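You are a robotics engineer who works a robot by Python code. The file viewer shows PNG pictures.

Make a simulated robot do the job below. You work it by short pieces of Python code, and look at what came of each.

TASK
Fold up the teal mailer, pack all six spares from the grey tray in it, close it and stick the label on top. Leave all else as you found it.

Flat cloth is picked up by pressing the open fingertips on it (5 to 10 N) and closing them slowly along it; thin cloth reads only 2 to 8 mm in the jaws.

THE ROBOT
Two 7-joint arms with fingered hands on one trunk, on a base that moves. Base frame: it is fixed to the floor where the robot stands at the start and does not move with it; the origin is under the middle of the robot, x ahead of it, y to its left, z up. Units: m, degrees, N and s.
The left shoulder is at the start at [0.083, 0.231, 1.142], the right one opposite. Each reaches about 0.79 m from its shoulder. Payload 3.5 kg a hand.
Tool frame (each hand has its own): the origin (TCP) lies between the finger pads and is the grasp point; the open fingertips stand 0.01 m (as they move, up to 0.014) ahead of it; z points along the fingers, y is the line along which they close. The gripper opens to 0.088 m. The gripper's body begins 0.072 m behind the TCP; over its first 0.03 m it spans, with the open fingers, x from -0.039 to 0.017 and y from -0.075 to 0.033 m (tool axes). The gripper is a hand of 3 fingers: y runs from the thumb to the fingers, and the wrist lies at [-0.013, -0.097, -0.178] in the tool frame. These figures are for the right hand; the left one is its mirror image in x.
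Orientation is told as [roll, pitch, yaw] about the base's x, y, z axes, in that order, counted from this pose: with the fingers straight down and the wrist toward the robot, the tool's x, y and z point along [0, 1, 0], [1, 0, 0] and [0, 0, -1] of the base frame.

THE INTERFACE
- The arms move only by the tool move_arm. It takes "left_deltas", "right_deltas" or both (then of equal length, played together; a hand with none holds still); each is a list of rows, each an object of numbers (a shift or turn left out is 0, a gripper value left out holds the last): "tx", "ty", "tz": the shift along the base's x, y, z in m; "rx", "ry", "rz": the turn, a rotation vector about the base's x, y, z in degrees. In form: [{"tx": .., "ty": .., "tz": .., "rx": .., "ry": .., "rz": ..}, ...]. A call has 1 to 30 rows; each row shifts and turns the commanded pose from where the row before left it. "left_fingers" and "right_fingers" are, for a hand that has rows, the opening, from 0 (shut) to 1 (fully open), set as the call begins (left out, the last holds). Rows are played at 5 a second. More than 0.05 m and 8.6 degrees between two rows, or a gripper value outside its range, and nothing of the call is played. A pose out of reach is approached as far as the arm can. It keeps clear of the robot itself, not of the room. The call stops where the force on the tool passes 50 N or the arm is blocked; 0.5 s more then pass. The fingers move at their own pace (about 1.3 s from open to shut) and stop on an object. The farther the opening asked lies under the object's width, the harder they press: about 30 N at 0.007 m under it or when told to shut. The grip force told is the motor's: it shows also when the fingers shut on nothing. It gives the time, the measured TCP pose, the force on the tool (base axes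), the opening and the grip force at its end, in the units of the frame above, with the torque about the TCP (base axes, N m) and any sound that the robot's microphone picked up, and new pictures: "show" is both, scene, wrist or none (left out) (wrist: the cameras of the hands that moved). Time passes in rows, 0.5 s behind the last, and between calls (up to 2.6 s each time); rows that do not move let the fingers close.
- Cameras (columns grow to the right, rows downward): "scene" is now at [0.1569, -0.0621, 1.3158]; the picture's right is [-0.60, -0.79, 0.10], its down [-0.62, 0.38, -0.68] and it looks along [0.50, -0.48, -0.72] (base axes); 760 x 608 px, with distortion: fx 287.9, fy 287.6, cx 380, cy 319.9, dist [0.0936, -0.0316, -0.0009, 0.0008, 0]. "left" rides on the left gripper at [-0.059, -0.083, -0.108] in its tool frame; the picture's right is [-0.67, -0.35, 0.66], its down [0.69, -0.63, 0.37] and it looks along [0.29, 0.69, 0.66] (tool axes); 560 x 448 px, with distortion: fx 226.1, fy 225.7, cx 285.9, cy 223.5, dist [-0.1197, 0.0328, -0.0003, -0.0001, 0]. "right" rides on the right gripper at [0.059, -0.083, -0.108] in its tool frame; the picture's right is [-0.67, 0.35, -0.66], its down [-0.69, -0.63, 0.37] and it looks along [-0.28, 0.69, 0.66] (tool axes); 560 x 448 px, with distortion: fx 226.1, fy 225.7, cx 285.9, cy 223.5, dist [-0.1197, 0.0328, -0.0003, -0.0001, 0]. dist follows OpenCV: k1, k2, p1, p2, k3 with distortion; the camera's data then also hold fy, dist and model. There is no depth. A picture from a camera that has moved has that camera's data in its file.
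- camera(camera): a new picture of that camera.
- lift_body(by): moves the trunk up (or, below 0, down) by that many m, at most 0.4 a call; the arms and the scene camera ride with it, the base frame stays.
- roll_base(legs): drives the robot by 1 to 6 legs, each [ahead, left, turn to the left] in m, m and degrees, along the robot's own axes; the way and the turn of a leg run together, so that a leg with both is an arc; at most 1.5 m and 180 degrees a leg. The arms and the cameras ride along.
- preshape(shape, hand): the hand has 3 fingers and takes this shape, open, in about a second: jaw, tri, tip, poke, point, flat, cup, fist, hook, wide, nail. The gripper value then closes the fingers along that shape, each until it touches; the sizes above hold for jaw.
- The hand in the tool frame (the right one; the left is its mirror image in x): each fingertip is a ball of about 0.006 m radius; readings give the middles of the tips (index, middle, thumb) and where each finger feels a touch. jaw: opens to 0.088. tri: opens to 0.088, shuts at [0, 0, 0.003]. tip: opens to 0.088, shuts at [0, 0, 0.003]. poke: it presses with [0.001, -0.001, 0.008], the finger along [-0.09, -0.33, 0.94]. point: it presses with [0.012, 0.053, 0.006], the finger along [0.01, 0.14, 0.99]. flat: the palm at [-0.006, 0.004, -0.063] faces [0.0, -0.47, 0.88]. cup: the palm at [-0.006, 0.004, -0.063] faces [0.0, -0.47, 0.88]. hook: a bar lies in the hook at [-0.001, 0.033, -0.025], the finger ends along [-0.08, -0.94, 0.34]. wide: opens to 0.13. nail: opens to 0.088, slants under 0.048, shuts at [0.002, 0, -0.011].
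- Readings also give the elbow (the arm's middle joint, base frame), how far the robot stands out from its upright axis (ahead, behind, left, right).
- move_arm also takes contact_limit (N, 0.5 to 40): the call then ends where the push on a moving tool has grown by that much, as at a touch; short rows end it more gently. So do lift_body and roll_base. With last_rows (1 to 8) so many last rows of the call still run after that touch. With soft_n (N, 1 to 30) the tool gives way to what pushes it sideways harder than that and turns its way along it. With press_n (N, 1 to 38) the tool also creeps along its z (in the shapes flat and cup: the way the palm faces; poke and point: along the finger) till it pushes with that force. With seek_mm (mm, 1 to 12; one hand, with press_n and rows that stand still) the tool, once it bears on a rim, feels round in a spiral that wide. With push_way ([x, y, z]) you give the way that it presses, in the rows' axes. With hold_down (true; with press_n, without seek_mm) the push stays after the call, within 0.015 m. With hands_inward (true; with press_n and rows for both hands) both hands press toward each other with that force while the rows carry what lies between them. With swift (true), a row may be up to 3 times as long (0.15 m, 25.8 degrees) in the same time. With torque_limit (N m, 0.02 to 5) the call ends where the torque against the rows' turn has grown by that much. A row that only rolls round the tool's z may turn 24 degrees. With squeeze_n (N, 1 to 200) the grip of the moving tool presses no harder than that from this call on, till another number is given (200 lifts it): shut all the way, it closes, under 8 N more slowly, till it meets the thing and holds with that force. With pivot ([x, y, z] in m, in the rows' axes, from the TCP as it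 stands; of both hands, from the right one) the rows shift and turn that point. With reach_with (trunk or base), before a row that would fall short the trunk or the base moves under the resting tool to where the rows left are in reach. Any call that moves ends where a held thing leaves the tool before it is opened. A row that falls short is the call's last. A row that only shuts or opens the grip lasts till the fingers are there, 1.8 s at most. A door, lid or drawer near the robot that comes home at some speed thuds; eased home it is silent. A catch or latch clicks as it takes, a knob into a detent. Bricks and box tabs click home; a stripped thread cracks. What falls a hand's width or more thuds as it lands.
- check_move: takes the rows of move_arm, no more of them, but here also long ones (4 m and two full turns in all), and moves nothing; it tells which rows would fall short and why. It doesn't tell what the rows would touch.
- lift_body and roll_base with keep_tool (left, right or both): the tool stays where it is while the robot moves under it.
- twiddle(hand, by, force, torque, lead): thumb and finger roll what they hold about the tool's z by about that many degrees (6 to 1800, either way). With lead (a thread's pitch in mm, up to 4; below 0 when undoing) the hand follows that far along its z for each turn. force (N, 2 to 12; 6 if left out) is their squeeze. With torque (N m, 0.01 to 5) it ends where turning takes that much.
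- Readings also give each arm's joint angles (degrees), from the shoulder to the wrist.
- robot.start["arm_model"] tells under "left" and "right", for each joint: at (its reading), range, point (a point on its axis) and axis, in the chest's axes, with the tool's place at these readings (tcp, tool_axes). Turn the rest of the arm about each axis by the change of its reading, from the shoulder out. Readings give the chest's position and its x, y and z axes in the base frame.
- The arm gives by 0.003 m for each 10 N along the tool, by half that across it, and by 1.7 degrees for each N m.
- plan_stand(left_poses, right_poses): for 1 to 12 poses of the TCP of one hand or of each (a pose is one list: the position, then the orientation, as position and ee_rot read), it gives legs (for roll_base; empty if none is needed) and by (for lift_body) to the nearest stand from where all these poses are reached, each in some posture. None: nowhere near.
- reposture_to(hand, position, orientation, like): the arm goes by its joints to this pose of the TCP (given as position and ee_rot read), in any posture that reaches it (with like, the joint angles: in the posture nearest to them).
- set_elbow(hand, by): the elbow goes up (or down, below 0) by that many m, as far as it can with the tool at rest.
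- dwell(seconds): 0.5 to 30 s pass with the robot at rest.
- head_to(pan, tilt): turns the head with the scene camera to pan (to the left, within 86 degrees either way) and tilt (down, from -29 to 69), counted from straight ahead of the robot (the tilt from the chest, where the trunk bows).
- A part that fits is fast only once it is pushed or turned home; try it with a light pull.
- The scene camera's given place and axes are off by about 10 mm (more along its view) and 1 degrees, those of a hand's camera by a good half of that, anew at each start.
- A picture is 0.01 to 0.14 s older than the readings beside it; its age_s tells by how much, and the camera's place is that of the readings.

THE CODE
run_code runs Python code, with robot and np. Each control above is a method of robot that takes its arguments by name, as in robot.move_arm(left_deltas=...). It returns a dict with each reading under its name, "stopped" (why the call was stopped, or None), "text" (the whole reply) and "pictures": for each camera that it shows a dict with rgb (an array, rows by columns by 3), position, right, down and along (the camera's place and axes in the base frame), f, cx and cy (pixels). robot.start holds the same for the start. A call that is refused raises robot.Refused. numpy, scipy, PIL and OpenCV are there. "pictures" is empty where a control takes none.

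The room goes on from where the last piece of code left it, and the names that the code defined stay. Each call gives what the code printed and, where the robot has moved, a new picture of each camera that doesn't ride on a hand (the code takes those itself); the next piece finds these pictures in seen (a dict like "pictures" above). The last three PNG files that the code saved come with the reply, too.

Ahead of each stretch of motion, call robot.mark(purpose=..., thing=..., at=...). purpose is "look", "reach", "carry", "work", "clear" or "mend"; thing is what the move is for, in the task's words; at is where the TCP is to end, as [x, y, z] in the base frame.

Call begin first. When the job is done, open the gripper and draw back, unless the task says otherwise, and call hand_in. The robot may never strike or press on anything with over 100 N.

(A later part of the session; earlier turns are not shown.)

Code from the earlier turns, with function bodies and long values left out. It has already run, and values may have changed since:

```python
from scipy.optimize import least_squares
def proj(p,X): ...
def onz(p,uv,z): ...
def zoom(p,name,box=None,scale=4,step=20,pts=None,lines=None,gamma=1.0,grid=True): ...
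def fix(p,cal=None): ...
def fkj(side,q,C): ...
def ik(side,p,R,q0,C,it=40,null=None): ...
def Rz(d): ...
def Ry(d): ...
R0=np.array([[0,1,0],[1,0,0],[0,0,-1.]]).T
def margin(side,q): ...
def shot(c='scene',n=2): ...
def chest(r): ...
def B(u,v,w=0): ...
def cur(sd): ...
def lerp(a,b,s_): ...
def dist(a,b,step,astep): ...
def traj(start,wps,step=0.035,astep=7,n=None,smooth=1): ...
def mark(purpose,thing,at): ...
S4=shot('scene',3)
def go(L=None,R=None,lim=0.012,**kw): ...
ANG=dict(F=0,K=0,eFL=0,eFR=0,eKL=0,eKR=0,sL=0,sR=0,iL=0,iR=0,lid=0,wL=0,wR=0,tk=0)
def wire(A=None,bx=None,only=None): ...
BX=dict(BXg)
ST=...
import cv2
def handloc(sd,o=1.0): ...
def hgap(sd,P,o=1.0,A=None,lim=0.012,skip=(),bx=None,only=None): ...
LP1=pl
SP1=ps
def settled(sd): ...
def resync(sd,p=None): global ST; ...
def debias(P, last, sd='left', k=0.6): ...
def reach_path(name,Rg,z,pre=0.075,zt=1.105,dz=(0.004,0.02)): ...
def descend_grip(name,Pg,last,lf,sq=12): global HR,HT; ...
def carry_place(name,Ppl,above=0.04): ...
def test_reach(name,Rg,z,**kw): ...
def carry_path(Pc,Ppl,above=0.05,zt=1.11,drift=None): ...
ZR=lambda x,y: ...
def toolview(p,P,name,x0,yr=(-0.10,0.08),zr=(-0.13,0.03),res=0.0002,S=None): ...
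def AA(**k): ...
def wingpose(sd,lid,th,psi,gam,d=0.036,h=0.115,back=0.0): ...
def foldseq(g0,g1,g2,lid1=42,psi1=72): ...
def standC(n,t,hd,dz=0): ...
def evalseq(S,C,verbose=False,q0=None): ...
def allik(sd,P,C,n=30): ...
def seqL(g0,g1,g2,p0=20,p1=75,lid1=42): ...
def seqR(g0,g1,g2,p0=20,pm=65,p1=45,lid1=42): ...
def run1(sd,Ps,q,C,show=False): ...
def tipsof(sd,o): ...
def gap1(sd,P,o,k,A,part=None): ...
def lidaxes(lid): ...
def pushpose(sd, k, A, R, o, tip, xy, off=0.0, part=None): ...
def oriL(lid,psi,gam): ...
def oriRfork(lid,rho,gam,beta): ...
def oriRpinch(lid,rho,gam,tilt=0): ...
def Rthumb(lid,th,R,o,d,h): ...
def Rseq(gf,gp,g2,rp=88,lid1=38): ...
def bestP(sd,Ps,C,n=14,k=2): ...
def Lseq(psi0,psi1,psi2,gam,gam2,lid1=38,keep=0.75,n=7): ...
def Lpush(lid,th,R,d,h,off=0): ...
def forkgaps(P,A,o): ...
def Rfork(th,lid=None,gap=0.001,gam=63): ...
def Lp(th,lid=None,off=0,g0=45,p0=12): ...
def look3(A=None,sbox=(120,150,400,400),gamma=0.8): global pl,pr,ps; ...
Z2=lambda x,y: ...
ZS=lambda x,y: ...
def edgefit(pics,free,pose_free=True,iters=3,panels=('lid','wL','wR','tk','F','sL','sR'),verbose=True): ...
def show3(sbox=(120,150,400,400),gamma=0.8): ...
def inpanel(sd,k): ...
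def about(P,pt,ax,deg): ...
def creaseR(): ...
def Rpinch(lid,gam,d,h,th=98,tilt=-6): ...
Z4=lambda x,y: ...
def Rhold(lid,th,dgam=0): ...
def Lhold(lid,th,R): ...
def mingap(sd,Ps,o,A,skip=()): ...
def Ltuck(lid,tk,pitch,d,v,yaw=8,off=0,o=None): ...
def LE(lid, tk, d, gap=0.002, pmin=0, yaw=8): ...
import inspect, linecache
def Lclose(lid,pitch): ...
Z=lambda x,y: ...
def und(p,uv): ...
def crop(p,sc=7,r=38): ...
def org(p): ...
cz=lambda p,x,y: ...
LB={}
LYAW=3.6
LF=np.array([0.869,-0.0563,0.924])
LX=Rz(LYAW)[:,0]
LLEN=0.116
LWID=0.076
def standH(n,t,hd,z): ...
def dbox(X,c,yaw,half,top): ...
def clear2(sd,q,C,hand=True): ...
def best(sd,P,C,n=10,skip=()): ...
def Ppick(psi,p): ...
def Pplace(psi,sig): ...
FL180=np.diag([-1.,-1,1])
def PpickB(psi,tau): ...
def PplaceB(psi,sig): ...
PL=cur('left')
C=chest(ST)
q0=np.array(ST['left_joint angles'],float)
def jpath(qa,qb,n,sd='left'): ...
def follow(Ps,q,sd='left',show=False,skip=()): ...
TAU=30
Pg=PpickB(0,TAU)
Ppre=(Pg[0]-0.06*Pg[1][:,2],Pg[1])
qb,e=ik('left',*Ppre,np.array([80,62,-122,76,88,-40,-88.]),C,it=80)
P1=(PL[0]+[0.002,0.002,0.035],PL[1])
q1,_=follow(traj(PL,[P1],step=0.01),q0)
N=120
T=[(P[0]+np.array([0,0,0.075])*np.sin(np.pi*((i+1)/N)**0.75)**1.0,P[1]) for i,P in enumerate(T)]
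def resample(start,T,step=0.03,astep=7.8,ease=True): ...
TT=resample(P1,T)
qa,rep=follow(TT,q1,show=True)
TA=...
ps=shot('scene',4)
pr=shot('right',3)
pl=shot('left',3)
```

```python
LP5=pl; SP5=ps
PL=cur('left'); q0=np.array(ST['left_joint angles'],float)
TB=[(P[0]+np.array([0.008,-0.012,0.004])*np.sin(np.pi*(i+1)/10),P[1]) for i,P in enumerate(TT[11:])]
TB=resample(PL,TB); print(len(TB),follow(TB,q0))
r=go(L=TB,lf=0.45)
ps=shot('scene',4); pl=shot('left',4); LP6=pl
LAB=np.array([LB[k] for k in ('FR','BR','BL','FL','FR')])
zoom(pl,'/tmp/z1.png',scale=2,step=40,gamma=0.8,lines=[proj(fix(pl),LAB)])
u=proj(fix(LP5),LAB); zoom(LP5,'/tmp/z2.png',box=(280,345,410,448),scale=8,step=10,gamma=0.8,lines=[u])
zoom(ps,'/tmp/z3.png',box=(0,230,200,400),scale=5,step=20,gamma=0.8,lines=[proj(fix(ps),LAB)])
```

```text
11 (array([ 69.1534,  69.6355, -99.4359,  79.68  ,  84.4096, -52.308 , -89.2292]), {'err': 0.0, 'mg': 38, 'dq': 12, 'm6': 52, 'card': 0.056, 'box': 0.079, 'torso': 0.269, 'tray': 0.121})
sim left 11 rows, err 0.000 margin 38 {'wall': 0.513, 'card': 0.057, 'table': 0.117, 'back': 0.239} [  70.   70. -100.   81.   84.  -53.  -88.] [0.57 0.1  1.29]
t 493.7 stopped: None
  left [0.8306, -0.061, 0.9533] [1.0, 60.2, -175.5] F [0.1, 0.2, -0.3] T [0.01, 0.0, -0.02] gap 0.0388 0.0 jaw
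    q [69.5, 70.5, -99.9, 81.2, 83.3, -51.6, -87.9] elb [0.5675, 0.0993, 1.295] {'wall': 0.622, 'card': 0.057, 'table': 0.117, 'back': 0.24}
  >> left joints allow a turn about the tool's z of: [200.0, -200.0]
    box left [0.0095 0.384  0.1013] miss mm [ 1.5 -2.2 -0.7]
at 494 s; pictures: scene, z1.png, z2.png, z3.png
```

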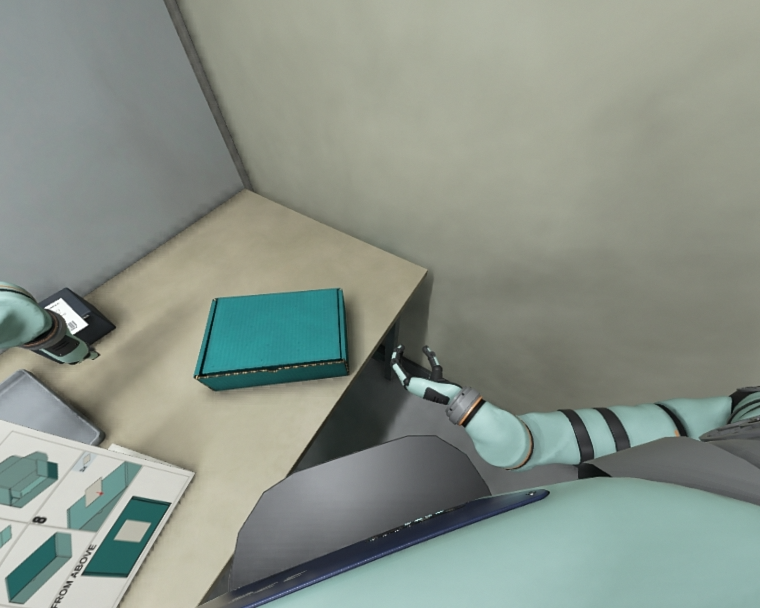

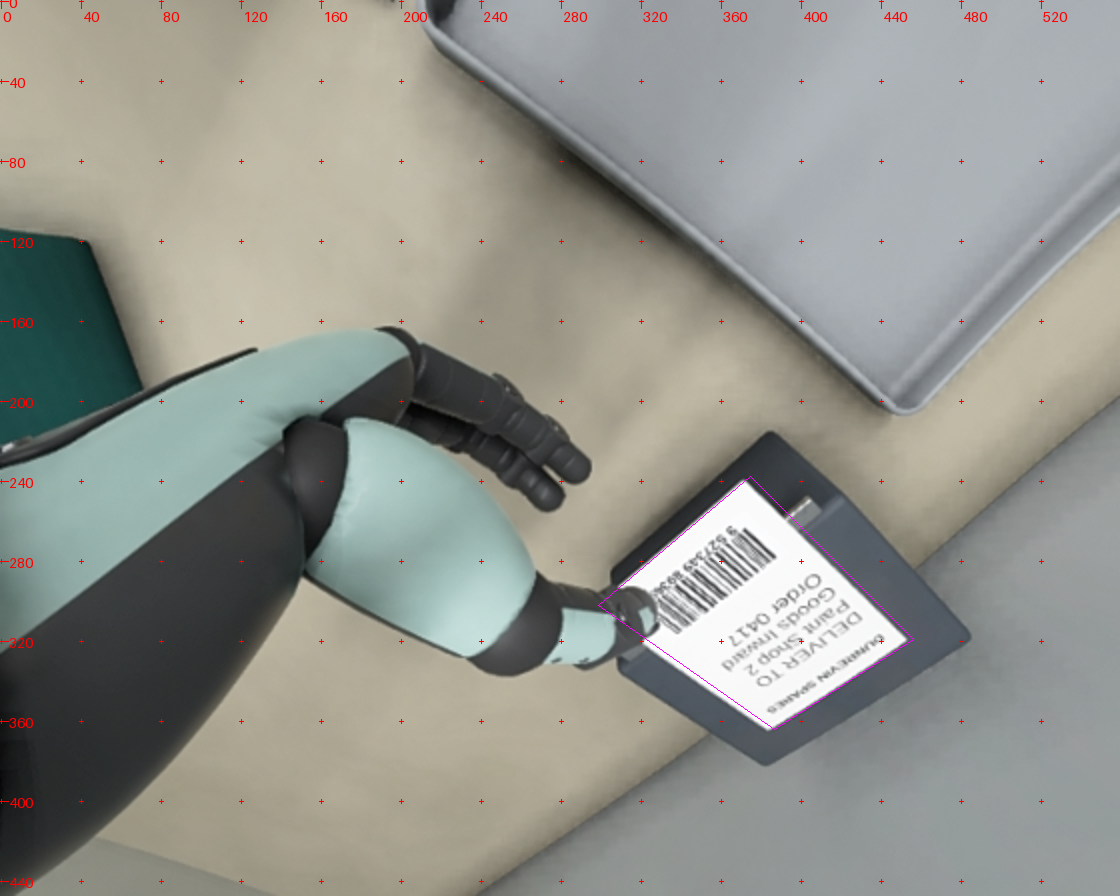

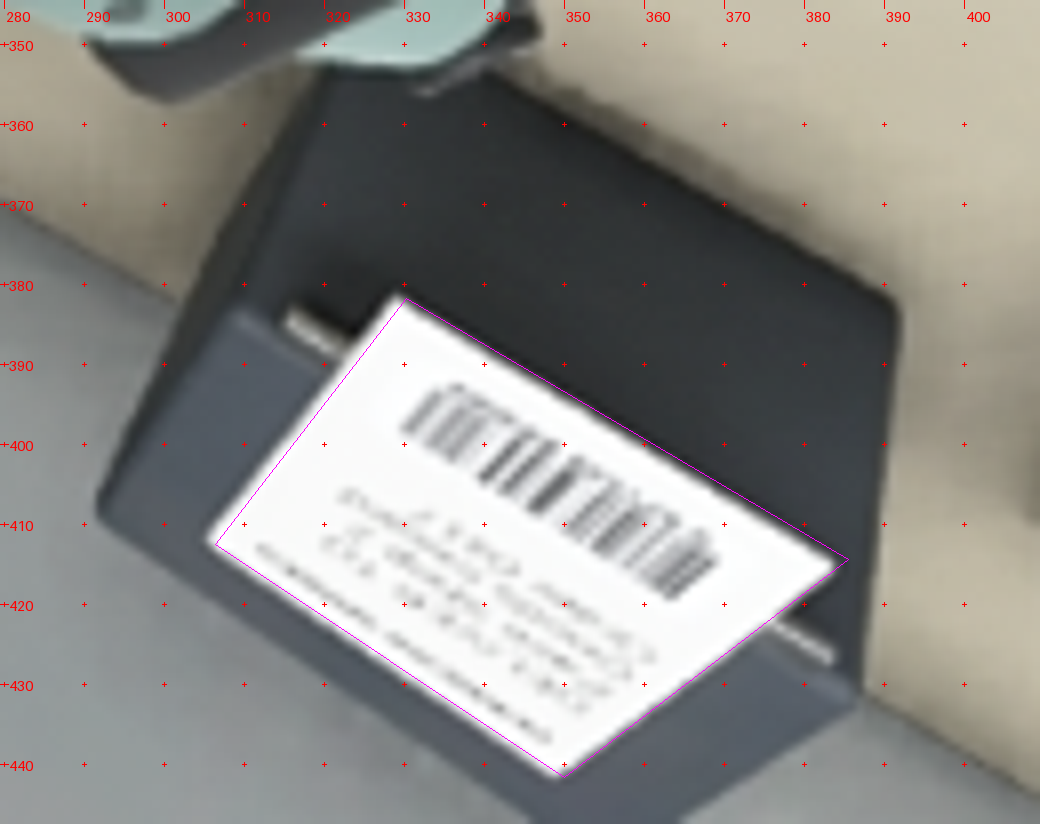

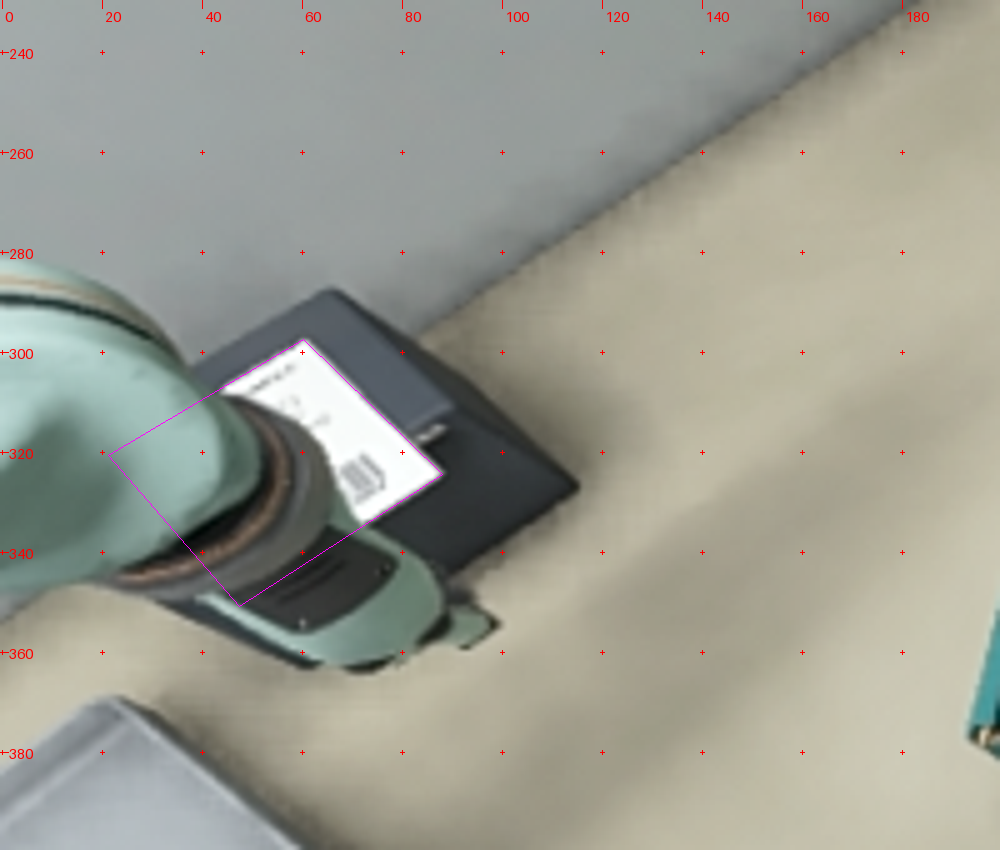

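```python
def whiteedges(p,cs,skip=()):
    # sub-pixel points on the label's outline near the predicted corners cs (4 x 2)
    g=cv2.GaussianBlur(p['rgb'].astype(np.float32).min(2),(0,0),0.6); out=[]; c=cs.mean(0)
    for i in range(4):
        a,b=cs[i],cs[(i+1)%4]; nv=np.array([b[1]-a[1],a[0]-b[0]]); nv/=np.linalg.norm(nv); nv*=np.sign(nv@((a+b)/2-c))
        for s in np.linspace(0.08,0.92,14):
            ss=np.arange(-5,5.01,0.2); U=(a+(b-a)*s+ss[:,None]*nv).astype(np.float32); V=cv2.remap(g,U[None,:,0].copy(),U[None,:,1].copy(),cv2.INTER_LINEAR)[0]
            d=V[:-5]-V[5:]; j=d.argmax()
            if V[max(j-5,0)]>205 and V[-1]<130 and d[j]>45: out.append((i,U[j]+0.5*nv))
    return out
def labcorn(x):
    Q=Rz(x[3]); o=np.array(x[:3]); return np.array([o-Q[:,1]*x[5]/2,o-Q[:,1]*x[5]/2+Q[:,0]*x[4],o+Q[:,1]*x[5]/2+Q[:,0]*x[4],o+Q[:,1]*x[5]/2])
x0=np.r_[LF,LYAW,LLEN,LWID]
def fitlab(pics,x0):
    D=[(fix(p),whiteedges(p,proj(fix(p),labcorn(x0)))) for p in pics]
    def f(x):
        K=labcorn(x); res=[]
        for pf,E in D:
            for i in range(4):
                ln=proj(pf,K[i]+np.linspace(0,1,12)[:,None]*(K[(i+1)%4]-K[i]))
                for k,u in E:
                    if k==i:
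                        j=min(np.linalg.norm(ln-u,axis=1).argmin(),10); t=ln[j+1]-ln[j]; res.append((t[0]*(u-ln[j])[1]-t[1]*(u-ln[j])[0])/np.linalg.norm(t))
        return np.array(res)
    o=least_squares(f,x0,loss='soft_l1',x_scale=[.001,.001,.001,1,.001,.001]); print(o.x.round(4),[len(E) for _,E in D],np.abs(o.fun).mean().round(2)); return o.x
xa=fitlab([LP5,LP6],x0); xb=fitlab([LP1,LP5,LP6,SP5,SP1,S4],x0)
pf=fix(LP6); print('bar front left',(onz(pf,np.array([402.5,246.5]),xb[2]-0.001)-xb[:3])@Rz(xb[3]),'body',(onz(pf,np.array([417.5,246]),xb[2]-0.001)-xb[:3])@Rz(xb[3]))
print(ST['left_fingertips'])
```

```text
[ 0.8665 -0.0585  0.9267  3.6928  0.1151  0.0764] [56, 51] 0.27
[ 0.8674 -0.0576  0.9256  3.6608  0.1157  0.077 ] [52, 56, 51, 38, 55, 56] 0.55
bar front left [ 0.0218  0.0489 -0.001 ] body [ 0.0299  0.0567 -0.001 ]
[[-0.0039, 0.0262, 0.0043], [0.0096, 0.025, 0.004], [0.0, -0.0251, 0.003]]
at 494 s; pictures: none, as the robot has not moved
```

```python
LF=np.array([0.8668,-0.0582,0.9263]); LYAW=3.7; LX=Rz(LYAW)[:,0]; LY=Rz(LYAW)[:,1]; LLEN=0.1155; LWID=0.0765
PL=cur('left'); q0=np.array(ST['left_joint angles'],float); TAU=26
Pg=PpickB(0,TAU); Pc=debias(Pg,TB[-1])
T=[lerp(PL,Pc,s) for s in (0.15,0.4,0.65,0.85,0.96,1.0)]
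print(follow(T,q0))
for P in T:
    S_,N_=handloc('left',0.45); Y=(P[0]+S_[:,:3]@P[1].T-LF)@Rz(LYAW); d=np.hypot(np.maximum(-Y[:,0],0),Y[:,2])-S_[:,3]; print(round(d.min()*1000),N_[d.argmin()],end='; ')
mark('reach','label',Pg[0])
r=go(L=T)
pl=shot('left',3); PL=cur('left')
print(((PL[0]-LF)@Rz(LYAW)).round(4),[((PL[0]+PL[1]@np.array(t)-LF)@Rz(LYAW)).round(4) for t in ST['left_fingertips']])
zoom(pl,'/tmp/z1.png',box=(200,150,480,400),scale=4,step=20,gamma=0.8,lines=[proj(fix(pl),labcorn(np.r_[LF,LYAW,LLEN,LWID])[[0,1,2,3,0]])])
```

```text
(array([ 65.2443,  60.0404, -98.4353,  60.2315,  85.6275, -45.0547, -99.6005]), {'err': 0.0001, 'mg': 47, 'dq': 5, 'm6': 45, 'card': 0.044, 'box': 0.169, 'torso': 0.313, 'tray': 0.101})
33 index0; 22 middle0; 14 middle0; 15 middle0; 17 middle5; 16 thumb0; sim left 6 rows, err 0.000 margin 47 {'wall': 0.614, 'card': 0.045, 'table': 0.084, 'back': 0.193} [ 65.  61. -99.  61.  85. -45. -99.] [0.57 0.06 1.25]
t 495.2 stopped: None
  left [0.8795, -0.0574, 0.9242] [-0.6, 63.5, -176.8] F [-0.2, -0.5, 0.1] T [0.0, -0.01, 0.01] gap 0.0388 0.1 jaw
    q [65.2, 61.2, -98.1, 62.2, 85.0, -45.7, -98.6] elb [0.5743, 0.0629, 1.2564] {'wall': 0.615, 'card': 0.044, 'table': 0.084, 'back': 0.194}
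  >> left joints allow a turn about the tool's z of: [200.0, -360.0]
    box left [0.0432 0.4197 0.0722] miss mm [-0.2  1.3 -1.7]
[ 0.0127 -0.     -0.0021] [array([ 0.0049,  0.004 , -0.0274]), array([ 0.0052, -0.0095, -0.0263]), array([ 0.0266, -0.0001,  0.019 ])]
at 495 s; pictures: scene, z1.png
```

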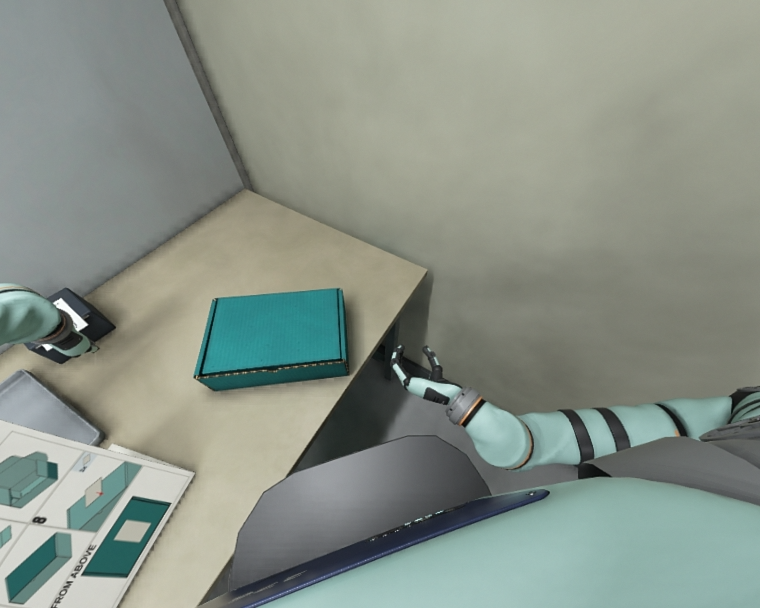

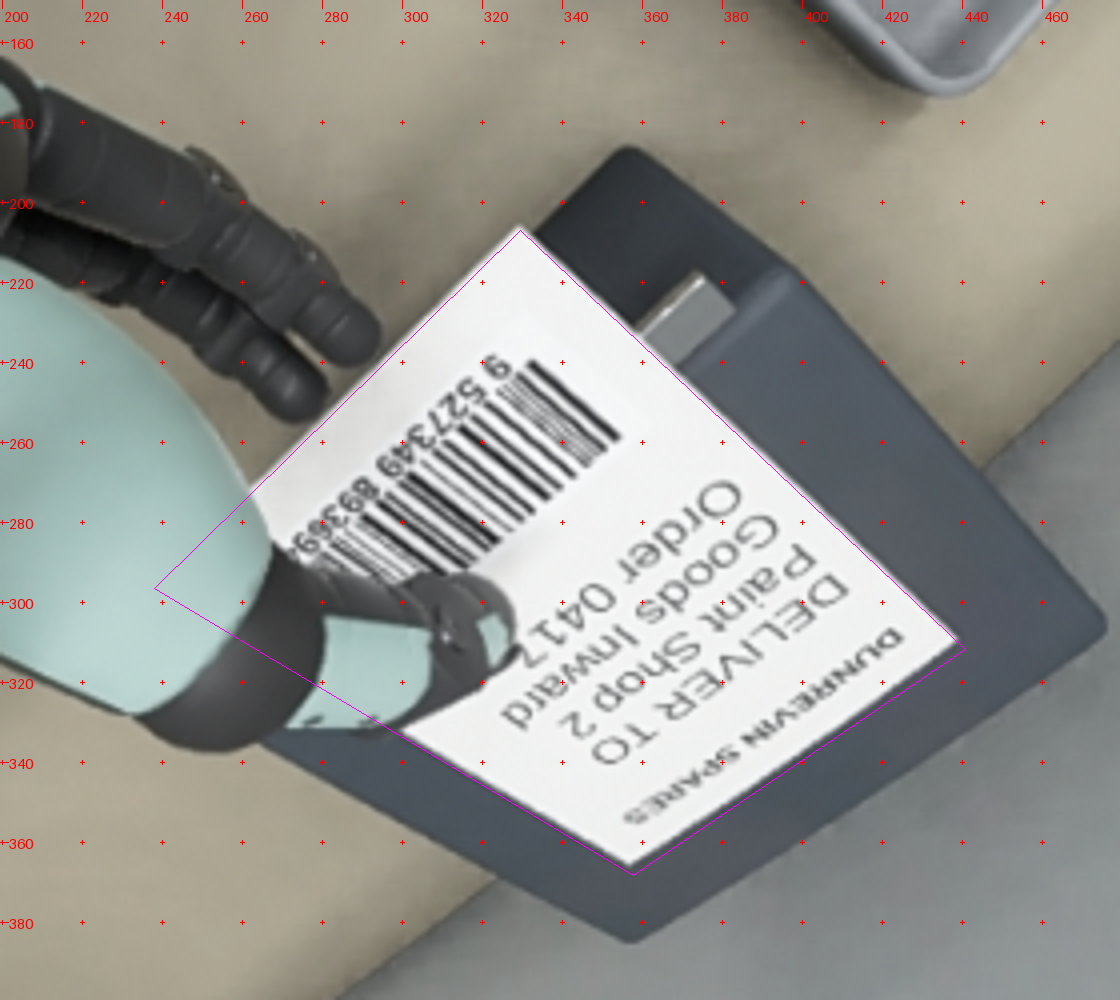

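```python
LP7=pl
T=[(PL[0]+np.array([-0.0005,0,0.0035])*s,PL[1]) for s in (0.4,0.8,1,1,1)]
r=go(L=T,lf=0.0,squeeze_n=12)
pl=shot('left',3); PL=cur('left')
print(((PL[0]-LF)@Rz(LYAW)).round(4),[((PL[0]+PL[1]@np.array(t)-LF)@Rz(LYAW)).round(4) for t in ST['left_fingertips']],ST['left_fingertips'],ST['left_touch'])
zoom(pl,'/tmp/z1.png',box=(200,150,480,400),scale=4,step=20,gamma=0.8,lines=[proj(fix(pl),labcorn(np.r_[LF,LYAW,LLEN,LWID])[[0,1,2,3,0]])])
```

```text
sim left 5 rows, err 0.000 margin 49 {'wall': 0.614, 'card': 0.045, 'table': 0.084, 'back': 0.192} [ 65.  61. -98.  62.  86. -46. -99.] [0.57 0.06 1.26]
t 496.7 stopped: None
  left [0.878, -0.0582, 0.9275] [-0.5, 63.6, -176.9] F [0.4, 1.1, -1.2] T [0.0, 0.01, -0.01] gap 0.0 0.5 jaw
    q [65.6, 61.8, -98.1, 63.1, 84.8, -46.2, -98.1] elb [0.574, 0.064, 1.2583] {'wall': 0.616, 'card': 0.046, 'table': 0.088, 'back': 0.194}
  >> left_mean force: [0.32, 0.06, 0.16]
  >> left_touch: [-, -, [0.0004, -0.0045, 0.0056]]
  >> right_mean force: [-0.09, 0.13, -0.08]
  >> left joints allow a turn about the tool's z of: [200.0, -360.0]
    box left [0.0426 0.4181 0.0755] miss mm [-1.  -0.8 -0.2]
[ 0.0112 -0.0007  0.0012] [array([ 0.0123,  0.0045, -0.0028]), array([ 0.0126, -0.0098, -0.0029]), array([ 0.0181, -0.0006,  0.0089])] [[-0.0052, 0.0031, 0.0028], [0.0091, 0.003, 0.0031], [-0.0002, -0.01, 0.0028]] [None, None, [0.0004, -0.0045, 0.0056]]
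at 497 s; pictures: scene, z1.png
```

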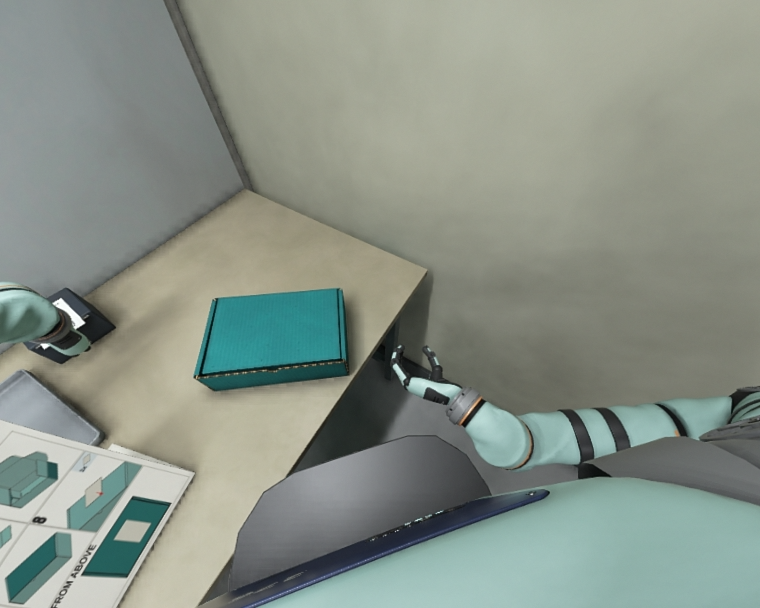

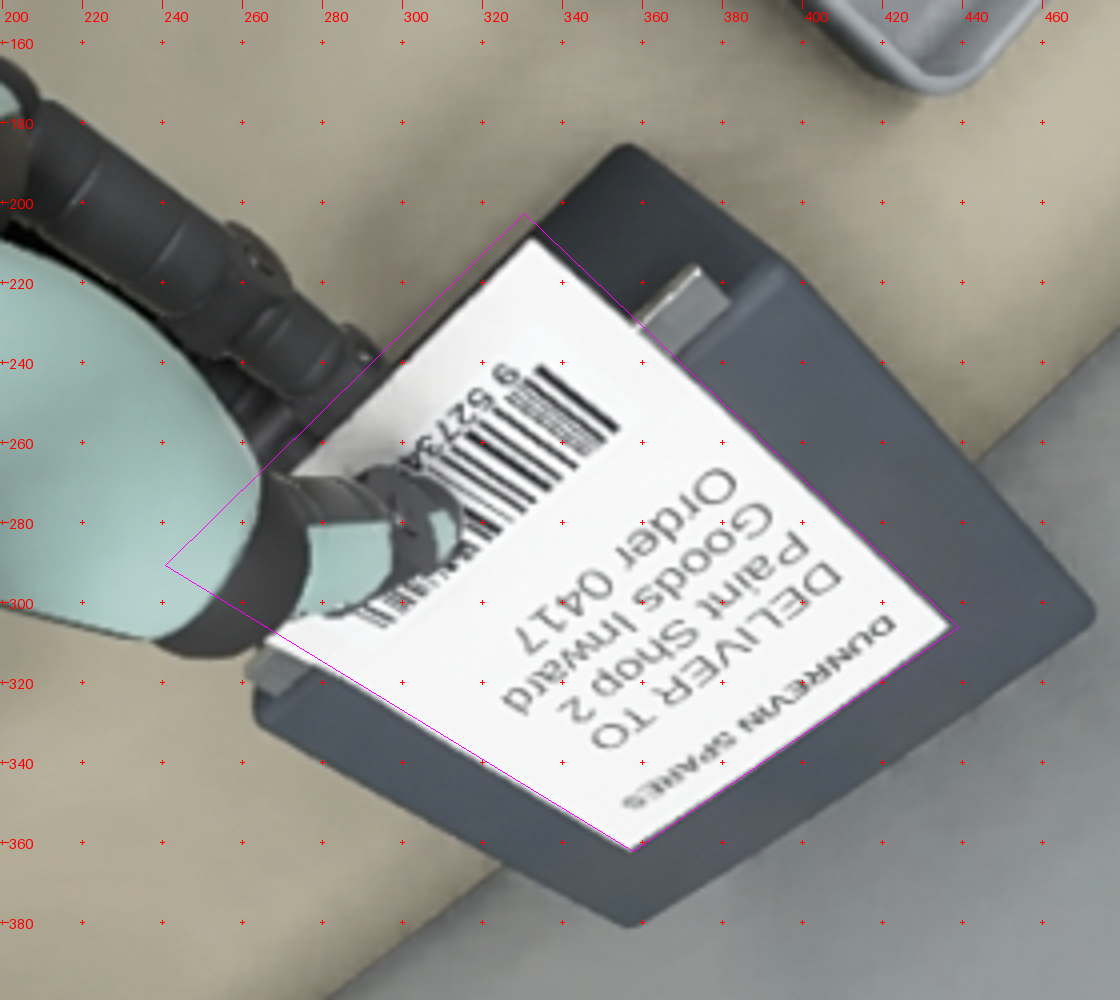

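```python
T=[(PL[0]+0.016*s*LX+np.array([0,0,0.07*s]),PL[1]) for s in (0.0,0.05,0.15,0.28,0.42,0.56,0.7,0.85,1.0)]
mark('work','label',T[-1][0])
r=go(L=T,contact_limit=6)
pl=shot('left',3); ps=shot('scene',4); pr=shot('right',3); PL=cur('left')
print(((PL[0]-LF)@Rz(LYAW)).round(4),ST['left_fingertips'],ST['left_touch'])
zoom(pl,'/tmp/z1.png',box=(200,120,520,400),scale=3.6,step=20,gamma=0.8,lines=[proj(fix(pl),labcorn(np.r_[LF,LYAW,LLEN,LWID])[[0,1,2,3,0]])])
zoom(ps,'/tmp/z2.png',box=(0,230,200,400),scale=5,step=20,gamma=0.8,lines=[proj(fix(ps),LAB)])
u=proj(fix(pr),PL[0][None])[0].round().astype(int); zoom(pr,'/tmp/z3.png',box=(u[0]-50,u[1]-50,u[0]+50,u[1]+50),scale=9,step=10,gamma=1.3)
```

```text
sim left 9 rows, err 0.000 margin 49 {'wall': 0.612, 'card': 0.045, 'table': 0.086, 'back': 0.178} [  72.   67.  -96.   66.   92.  -54. -102.] [0.57 0.08 1.29]
t 500.2 stopped: None
  left [0.8948, -0.0564, 0.9981] [-0.4, 63.6, -176.8] F [0.4, -0.4, 0.9] T [0.06, 0.01, -0.01] gap 0.0 11.6 jaw
    q [72.1, 67.1, -97.3, 66.7, 92.1, -53.1, -101.9] elb [0.5713, 0.0766, 1.3016] {'wall': 0.613, 'card': 0.097, 'table': 0.158, 'back': 0.178}
  >> left_touch: [[-0.0043, -0.0031, 0.0036], [0.0097, -0.0027, 0.002], [-0.0004, -0.0028, 0.004]]
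  >> left joints allow a turn about the tool's z of: [190.0, -360.0]
    box left [0.0538 0.4308 0.1461] miss mm [0.8 0.8 0.6]
[ 0.0281 -0.      0.0718] [[-0.0042, 0.001, 0.0032], [0.0103, 0.0009, 0.0022], [0.0, -0.007, 0.0024]] [[-0.0043, -0.0031, 0.0036], [0.0097, -0.0027, 0.002], [-0.0004, -0.0028, 0.004]]
at 500 s; pictures: scene, z1.png, z2.png, z3.png
```

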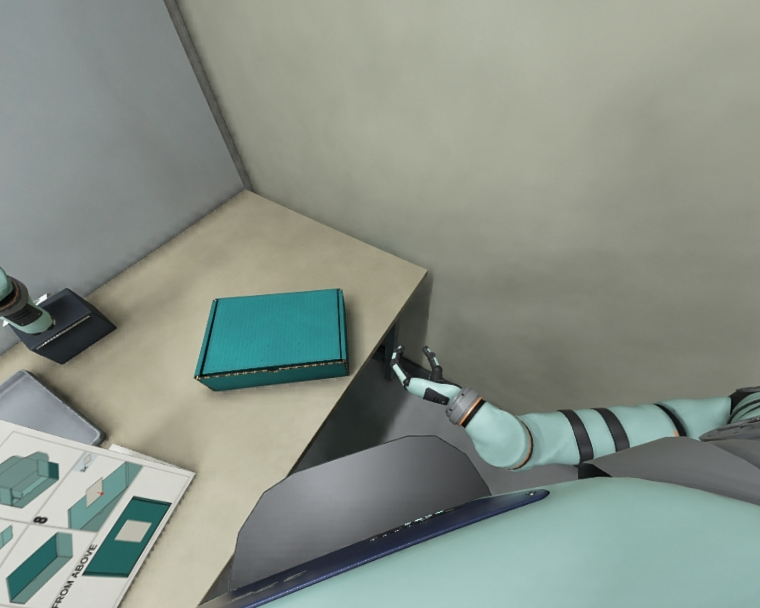

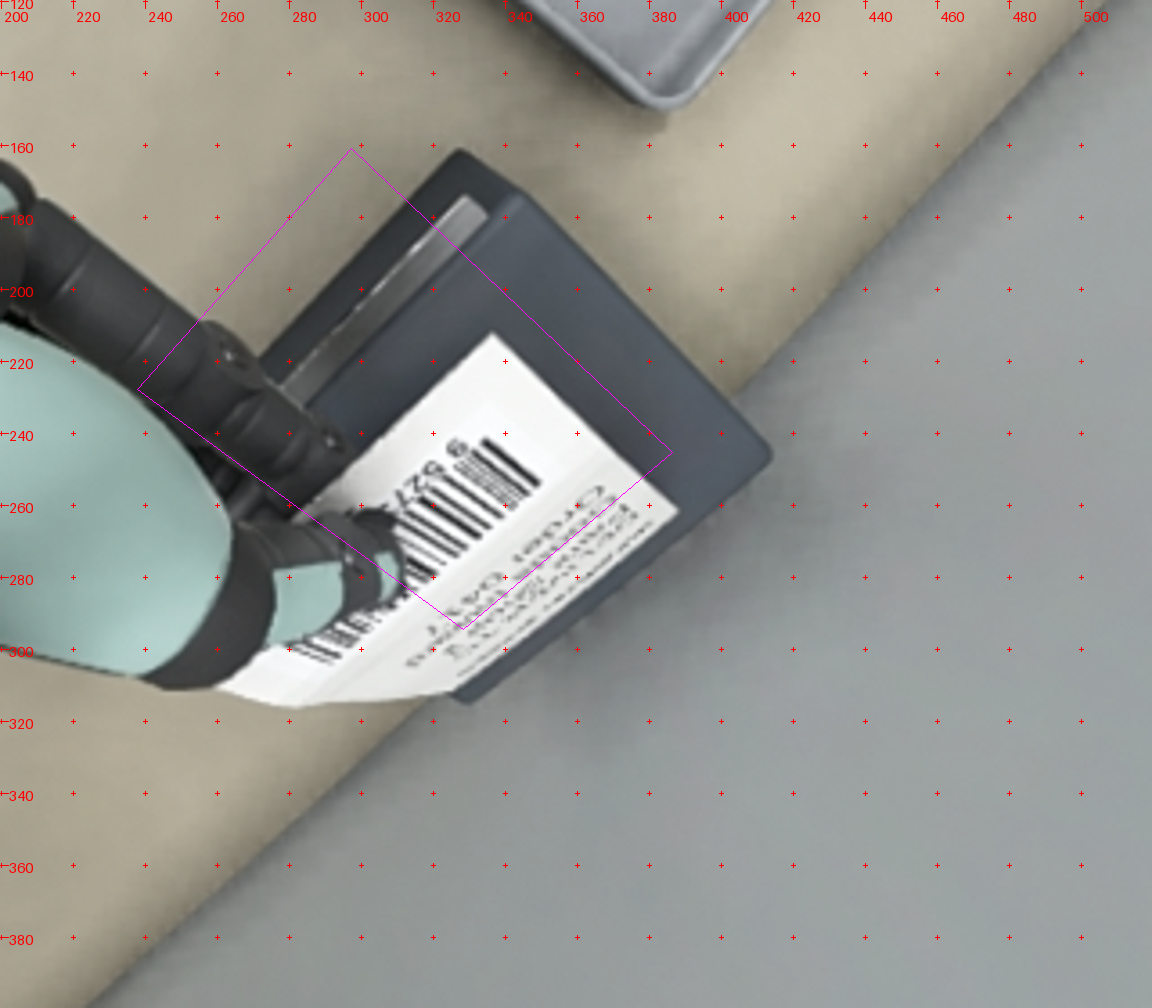

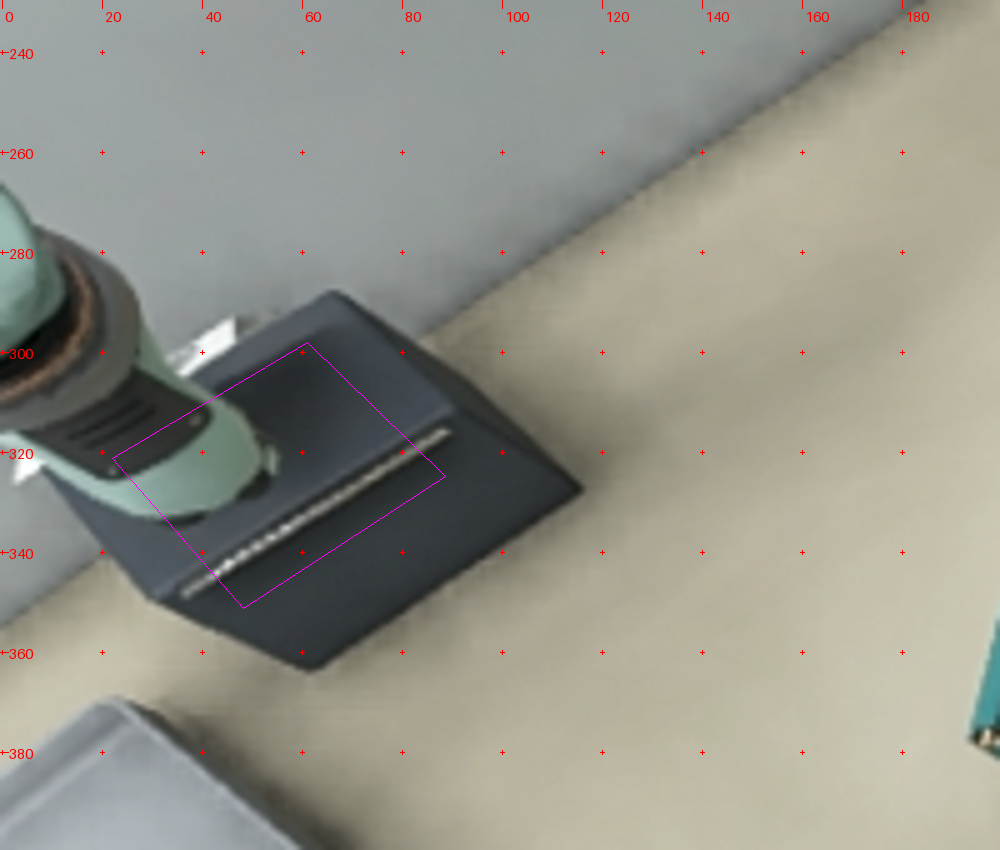

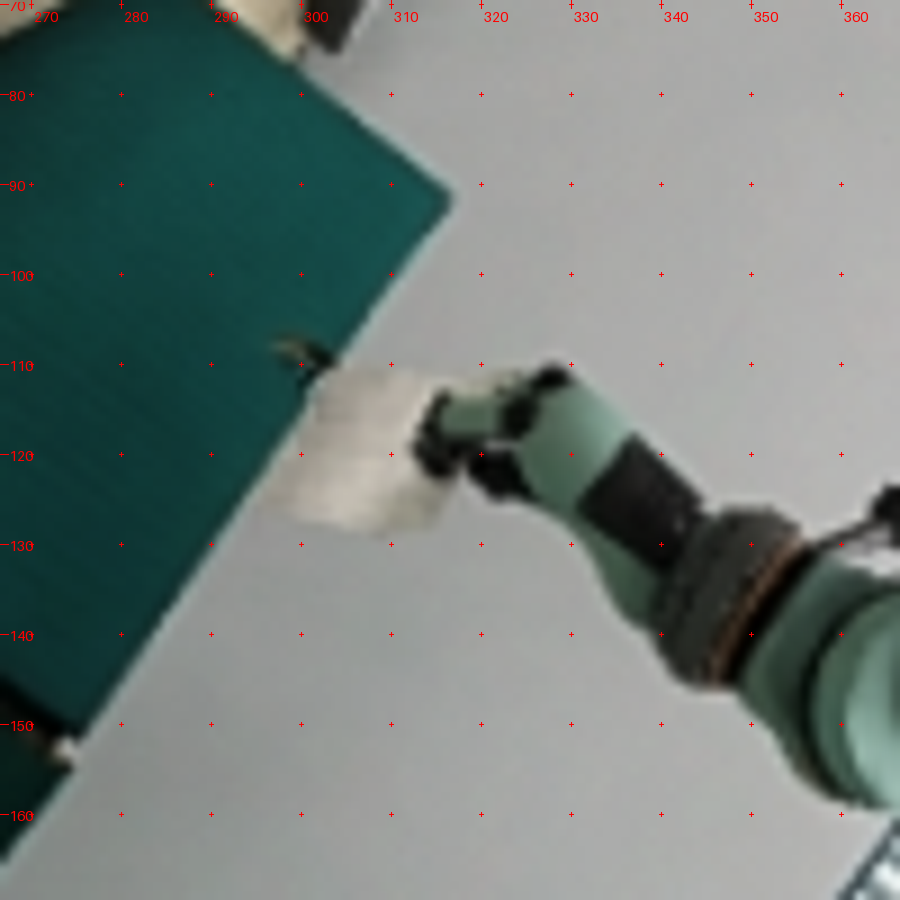

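```python
LP8=pl; PL8=PL
zoom(pl,'/tmp/z1.png',box=(240,195,410,335),scale=7,step=10,gamma=1.6)
def ray(p,uv):
    q=fix(p); X=np.atleast_2d(onz(q,np.array(uv,float),q['position'][2]-0.2))[0]; d=X-q['position']; return q['position'],d/np.linalg.norm(d)
def onplane(p,uv,o,n):
    c,d=ray(p,uv); return c+d*((o-c)@n)/(d@n)
for nm,sg,uvs in (('left',1,[(336.3,212),(350,225),(365,240),(376,251),(388,261.3)]),('right',-1,[(260,310.3),(270,313.5),(281,316),(300,314.5),(312,313.3),(325,311.3)])):
    for uv in uvs:
        X=onplane(pl,uv,PL[0]+sg*LWID/2*LY,LY); print(nm,uv,((X-PL[0])@Rz(LYAW)).round(4),'z',X[2].round(4))
```

```text
Traceback (most recent call last):
  File "code4", line 22, in onz
    d=ray(p,uv); return p['position']+d*(z-p['position'][2])/d[2]
  File "code314", line 4, in ray
    q=fix(p); X=np.atleast_2d(onz(q,np.array(uv,float),q['position'][2]-0.2))[0]; d=X-q['position']; return q['position'],d/np.linalg.norm(d)
  File "code7", line 35, in fix
    c=(cal or CAL)[p['cam']]; R=Rof(p); q=dict(p)
                                ~~~^^^
  File "code4", line 8, in Rof
    u,_,vt=np.linalg.svd(R); return u@vt
           ~~~~~~~~~~~~~^^^
RecursionError: maximum recursion depth exceeded
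at 500 s; pictures: z1.png
```

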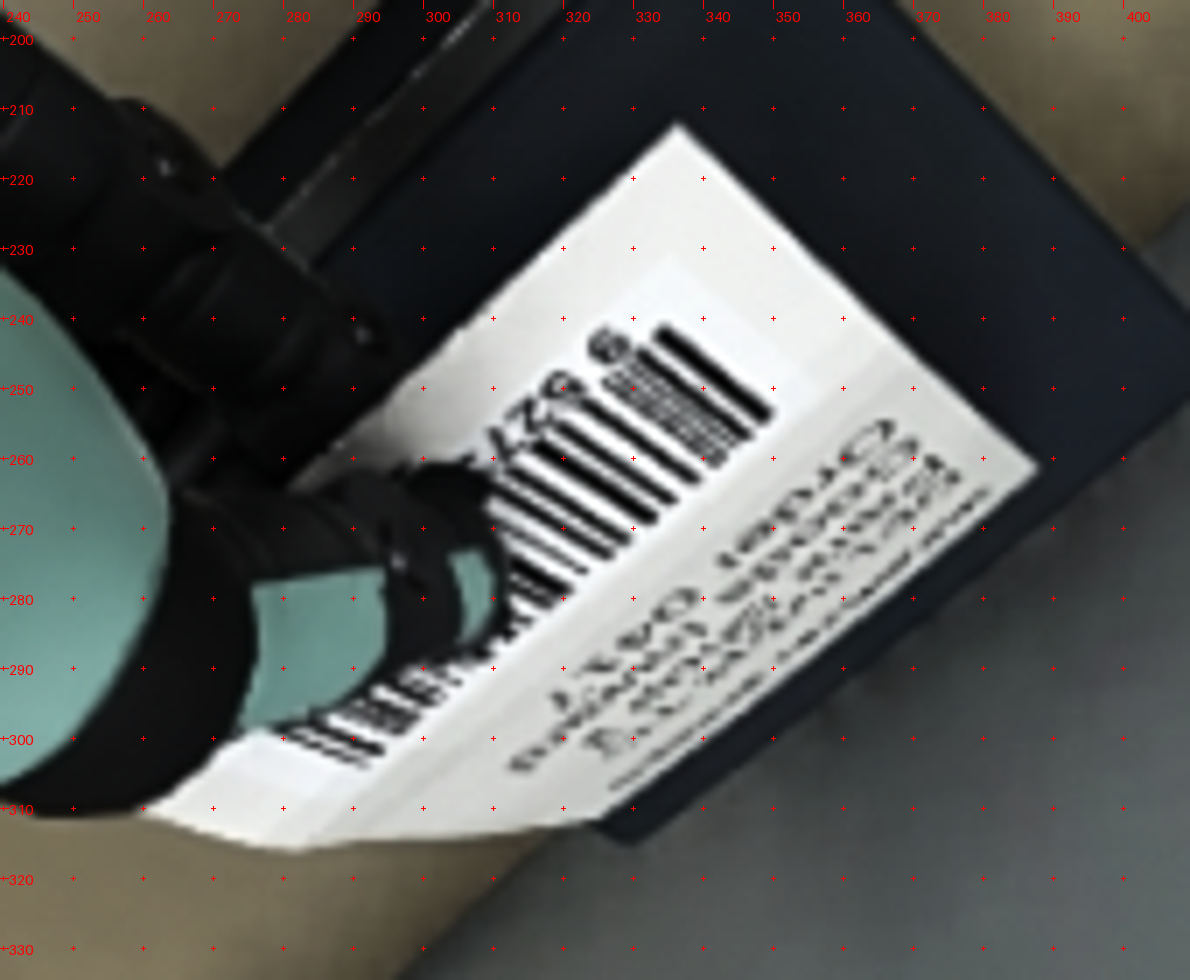

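```python
src=''.join(linecache.cache['code4'][2]); import ast
for nd in ast.parse(src).body:
    if isinstance(nd,ast.FunctionDef) and nd.name=='ray': s_=ast.get_source_segment(src,nd); print(s_); exec(s_,globals())
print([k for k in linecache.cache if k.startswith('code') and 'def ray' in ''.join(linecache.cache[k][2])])
def onplane(p,uv,o,n):
    q=fix(p); c=q['position']; d=ray(q,np.array(uv,float)); return c+d*((o-c)@n)/(d@n)
for nm,sg,uvs in (('left',1,[(336.3,212),(350,225),(365,240),(376,251),(388,261.3)]),('right',-1,[(260,310.3),(270,313.5),(281,316),(300,314.5),(312,313.3),(325,311.3)])):
    for uv in uvs:
        X=onplane(pl,uv,PL[0]+sg*LWID/2*LY,LY); print(nm,uv,((X-PL[0])@Rz(LYAW)).round(4),'z',X[2].round(4))
# far edge: two corners at the same height and reach, one label's width apart
f=lambda x:np.r_[(proj(fix(pl),np.array([PL[0]+Rz(LYAW)@np.array([x[0],x[1]+LWID/2,x[2]]),PL[0]+Rz(LYAW)@np.array([x[0],x[1]-LWID/2,x[2]])]))-np.array([[388,261.3],[325,311.3]])).ravel()]
o=least_squares(f,[0.08,0,-0.06],x_scale=0.001); print(o.x.round(4),o.fun.round(1))
```

```text
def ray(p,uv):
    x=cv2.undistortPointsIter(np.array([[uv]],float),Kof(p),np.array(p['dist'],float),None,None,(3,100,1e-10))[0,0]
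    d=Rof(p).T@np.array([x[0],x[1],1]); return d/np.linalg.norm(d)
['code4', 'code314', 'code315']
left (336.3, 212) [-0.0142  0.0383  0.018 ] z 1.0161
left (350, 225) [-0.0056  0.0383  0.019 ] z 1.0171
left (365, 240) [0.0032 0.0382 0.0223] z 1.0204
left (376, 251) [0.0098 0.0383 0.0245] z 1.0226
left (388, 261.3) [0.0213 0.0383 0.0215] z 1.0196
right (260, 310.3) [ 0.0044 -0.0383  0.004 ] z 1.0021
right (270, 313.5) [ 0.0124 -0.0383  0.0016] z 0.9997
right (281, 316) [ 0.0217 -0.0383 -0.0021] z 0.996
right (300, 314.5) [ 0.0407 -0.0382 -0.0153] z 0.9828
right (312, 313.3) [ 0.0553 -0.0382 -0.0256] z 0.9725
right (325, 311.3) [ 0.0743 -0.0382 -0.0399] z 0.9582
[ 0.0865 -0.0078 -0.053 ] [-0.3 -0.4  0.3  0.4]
at 500 s; pictures: none, as the robot has not moved
```

```python
ANG.update(lid=91.5,tk=90); edgefit([SP5,ps,pr,LP5],['lid'],iters=3,panels=('lid','F','K','sL','sR'))
PL=cur('left'); C=chest(ST); q0=np.array(ST['left_joint angles'],float)
def RB(yaw,sig): return Rz(BX['psi']+yaw)@Ry(sig)@Ry(-90)@R0@FL180
VL=-0.020; Ph=(B(0.058-0.087,VL+0.002,0.085+0.068),RB(2.5,26.4))
Pm=lerp(PL,Ph,0.5); Pm=(Pm[0]+[0.015,-0.02,0.03],Pm[1])
Td=[lerp(lerp(PL,Pm,s),lerp(Pm,Ph,s),s) for s in np.linspace(0,1,41)[1:]]
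Td=[(P[0]+np.array([0,0,0.016])*np.sin(np.pi*(i+1)/40)**0.7,P[1]) for i,P in enumerate(Td[:-1])]+[Ph]
TC=resample(PL,Td,step=0.032,astep=6); qh,rep=follow(TC,q0,show=True); print(len(TC),rep)
Pl_=(B(-0.041,VL,0.085+0.016),RB(2.5,40)); ql,rep=follow(traj(Ph,[Pl_],step=0.01),qh); print('lay',ql.round(0),rep,hgap('left',Pl_,0,lim=0.03))
for yaw in (0,15,-15):
    Pp=(B(0,VL,0.094),RB(yaw,90)); qp,rep=follow(traj(Pl_,[(B(-0.06,VL,0.11),RB(0,48)),(B(-0.02,VL,0.12),RB(yaw,80)),Pp],step=0.01),ql); print('press',yaw,qp.round(0),rep)
```

```text
edgefit {'lid': 82.3} [ 0.5653 -0.3393  0.852 ] -42.67 nt [ 0.502 -0.428  0.852] n [{'lid': 26, 'F': 65, 'K': 59, 'sL': 38, 'sR': 41}, {'lid': 26, 'F': 66, 'K': 59, 'sL': 38, 'sR': 41}, {'lid': 9, 'F': 97, 'K': 39, 'sL': 42, 'sR': 79}, {'F': 15, 'K': 33, 'sL': 19}] med 0.45
   [ 0.887 -0.064  1.002] [  73.   68.  -98.   70.   91.  -54. -100.] [0.58 0.08 1.3 ] {'card': 0.097, 'box': 0.217, 'torso': 0.319}
   [ 0.87  -0.079  1.008] [ 74.  69. -98.  76.  88. -55. -97.] [0.57 0.08 1.31] {'card': 0.098, 'box': 0.201, 'torso': 0.315}
   [ 0.848 -0.099  1.015] [ 76.  71. -99.  82.  86. -56. -93.] [0.57 0.09 1.32] {'card': 0.1, 'box': 0.181, 'torso': 0.31}
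   [ 0.826 -0.119  1.02 ] [ 77.  71. -99.  89.  83. -58. -89.] [0.57 0.09 1.32] {'card': 0.102, 'box': 0.162, 'torso': 0.304}
   [ 0.803 -0.139  1.025] [ 79.  72. -99.  94.  81. -60. -85.] [0.57 0.09 1.33] {'card': 0.105, 'box': 0.145, 'torso': 0.299}
   [ 0.78  -0.158  1.028] [ 80.  71. -99.  99.  79. -62. -82.] [0.57 0.09 1.33] {'card': 0.109, 'box': 0.13, 'torso': 0.293}
   [ 0.756 -0.177  1.031] [ 80.  71. -99. 103.  78. -64. -79.] [0.57 0.08 1.33] {'card': 0.114, 'box': 0.117, 'torso': 0.287}
   [ 0.732 -0.196  1.032] [ 81.  69. -99. 107.  76. -66. -76.] [0.58 0.07 1.34] {'card': 0.119, 'box': 0.108, 'torso': 0.278}
   [ 0.708 -0.214  1.033] [ 82.  68. -99. 111.  75. -68. -73.] [0.58 0.07 1.33] {'card': 0.125, 'box': 0.103, 'torso': 0.266}
   [ 0.683 -0.232  1.032] [ 82.  66. -99. 114.  74. -69. -70.] [0.58 0.05 1.33] {'card': 0.132, 'box': 0.102, 'torso': 0.252}
   [ 0.659 -0.25   1.03 ] [ 83.  63. -99. 116.  73. -71. -67.] [0.58 0.04 1.33] {'card': 0.139, 'box': 0.1, 'torso': 0.235}
   [ 0.634 -0.268  1.028] [ 83.  60. -99. 118.  72. -73. -65.] [0.58 0.02 1.33] {'card': 0.142, 'box': 0.097, 'torso': 0.219}
   [ 0.609 -0.284  1.024] [ 83.  56. -99. 120.  71. -75. -62.] [0.58 0.01 1.32] {'card': 0.146, 'box': 0.094, 'torso': 0.201}
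   [ 0.583 -0.301  1.019] [ 83.  53. -99. 121.  70. -77. -60.] [ 0.58 -0.01  1.31] {'card': 0.149, 'box': 0.089, 'torso': 0.183}
   [ 0.558 -0.317  1.014] [  83.   48. -100.  121.   70.  -79.  -57.] [ 0.58 -0.03  1.31] {'card': 0.148, 'box': 0.083, 'torso': 0.166}
   [ 0.54  -0.328  1.009] [  83.   45. -100.  121.   69.  -80.  -56.] [ 0.58 -0.05  1.3 ] {'card': 0.144, 'box': 0.078, 'torso': 0.155}
   [ 0.532 -0.333  1.005] [  83.   44. -100.  121.   69.  -81.  -55.] [ 0.58 -0.05  1.3 ] {'card': 0.142, 'box': 0.075, 'torso': 0.15}
17 {'err': 0.0001, 'mg': 23, 'dq': 7, 'm6': 54, 'card': 0.097, 'box': 0.075, 'torso': 0.15, 'tray': 0.165}
lay [  80.   40. -101.  111.   81.  -74.  -69.] {'err': 0.0, 'mg': 24, 'dq': 2, 'm6': 74, 'card': 0.127, 'box': 0.039, 'torso': 0.155, 'tray': 0.341} {'F': (11.0, 'index35'), 'lid': (-5.5, 'middle40'), 'tk': (-9.9, 'index40')}
press 0 [  80.   12.  -98.   37.  162. -123. -111.] {'err': 0.0001, 'mg': 2, 'dq': 12, 'm6': 73, 'card': 0.134, 'box': 0.047, 'torso': 0.183, 'tray': 0.342}
press 15 [  78.   16.  -94.   40.  162. -117. -102.] {'err': 0.0001, 'mg': 2, 'dq': 12, 'm6': 73, 'card': 0.134, 'box': 0.047, 'torso': 0.183, 'tray': 0.342}
press -15 [  82.   10. -103.   38.  161. -124. -121.] {'err': 0.0001, 'mg': 3, 'dq': 13, 'm6': 73, 'card': 0.134, 'box': 0.047, 'torso': 0.183, 'tray': 0.342}
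at 500 s; pictures: none, as the robot has not moved
```

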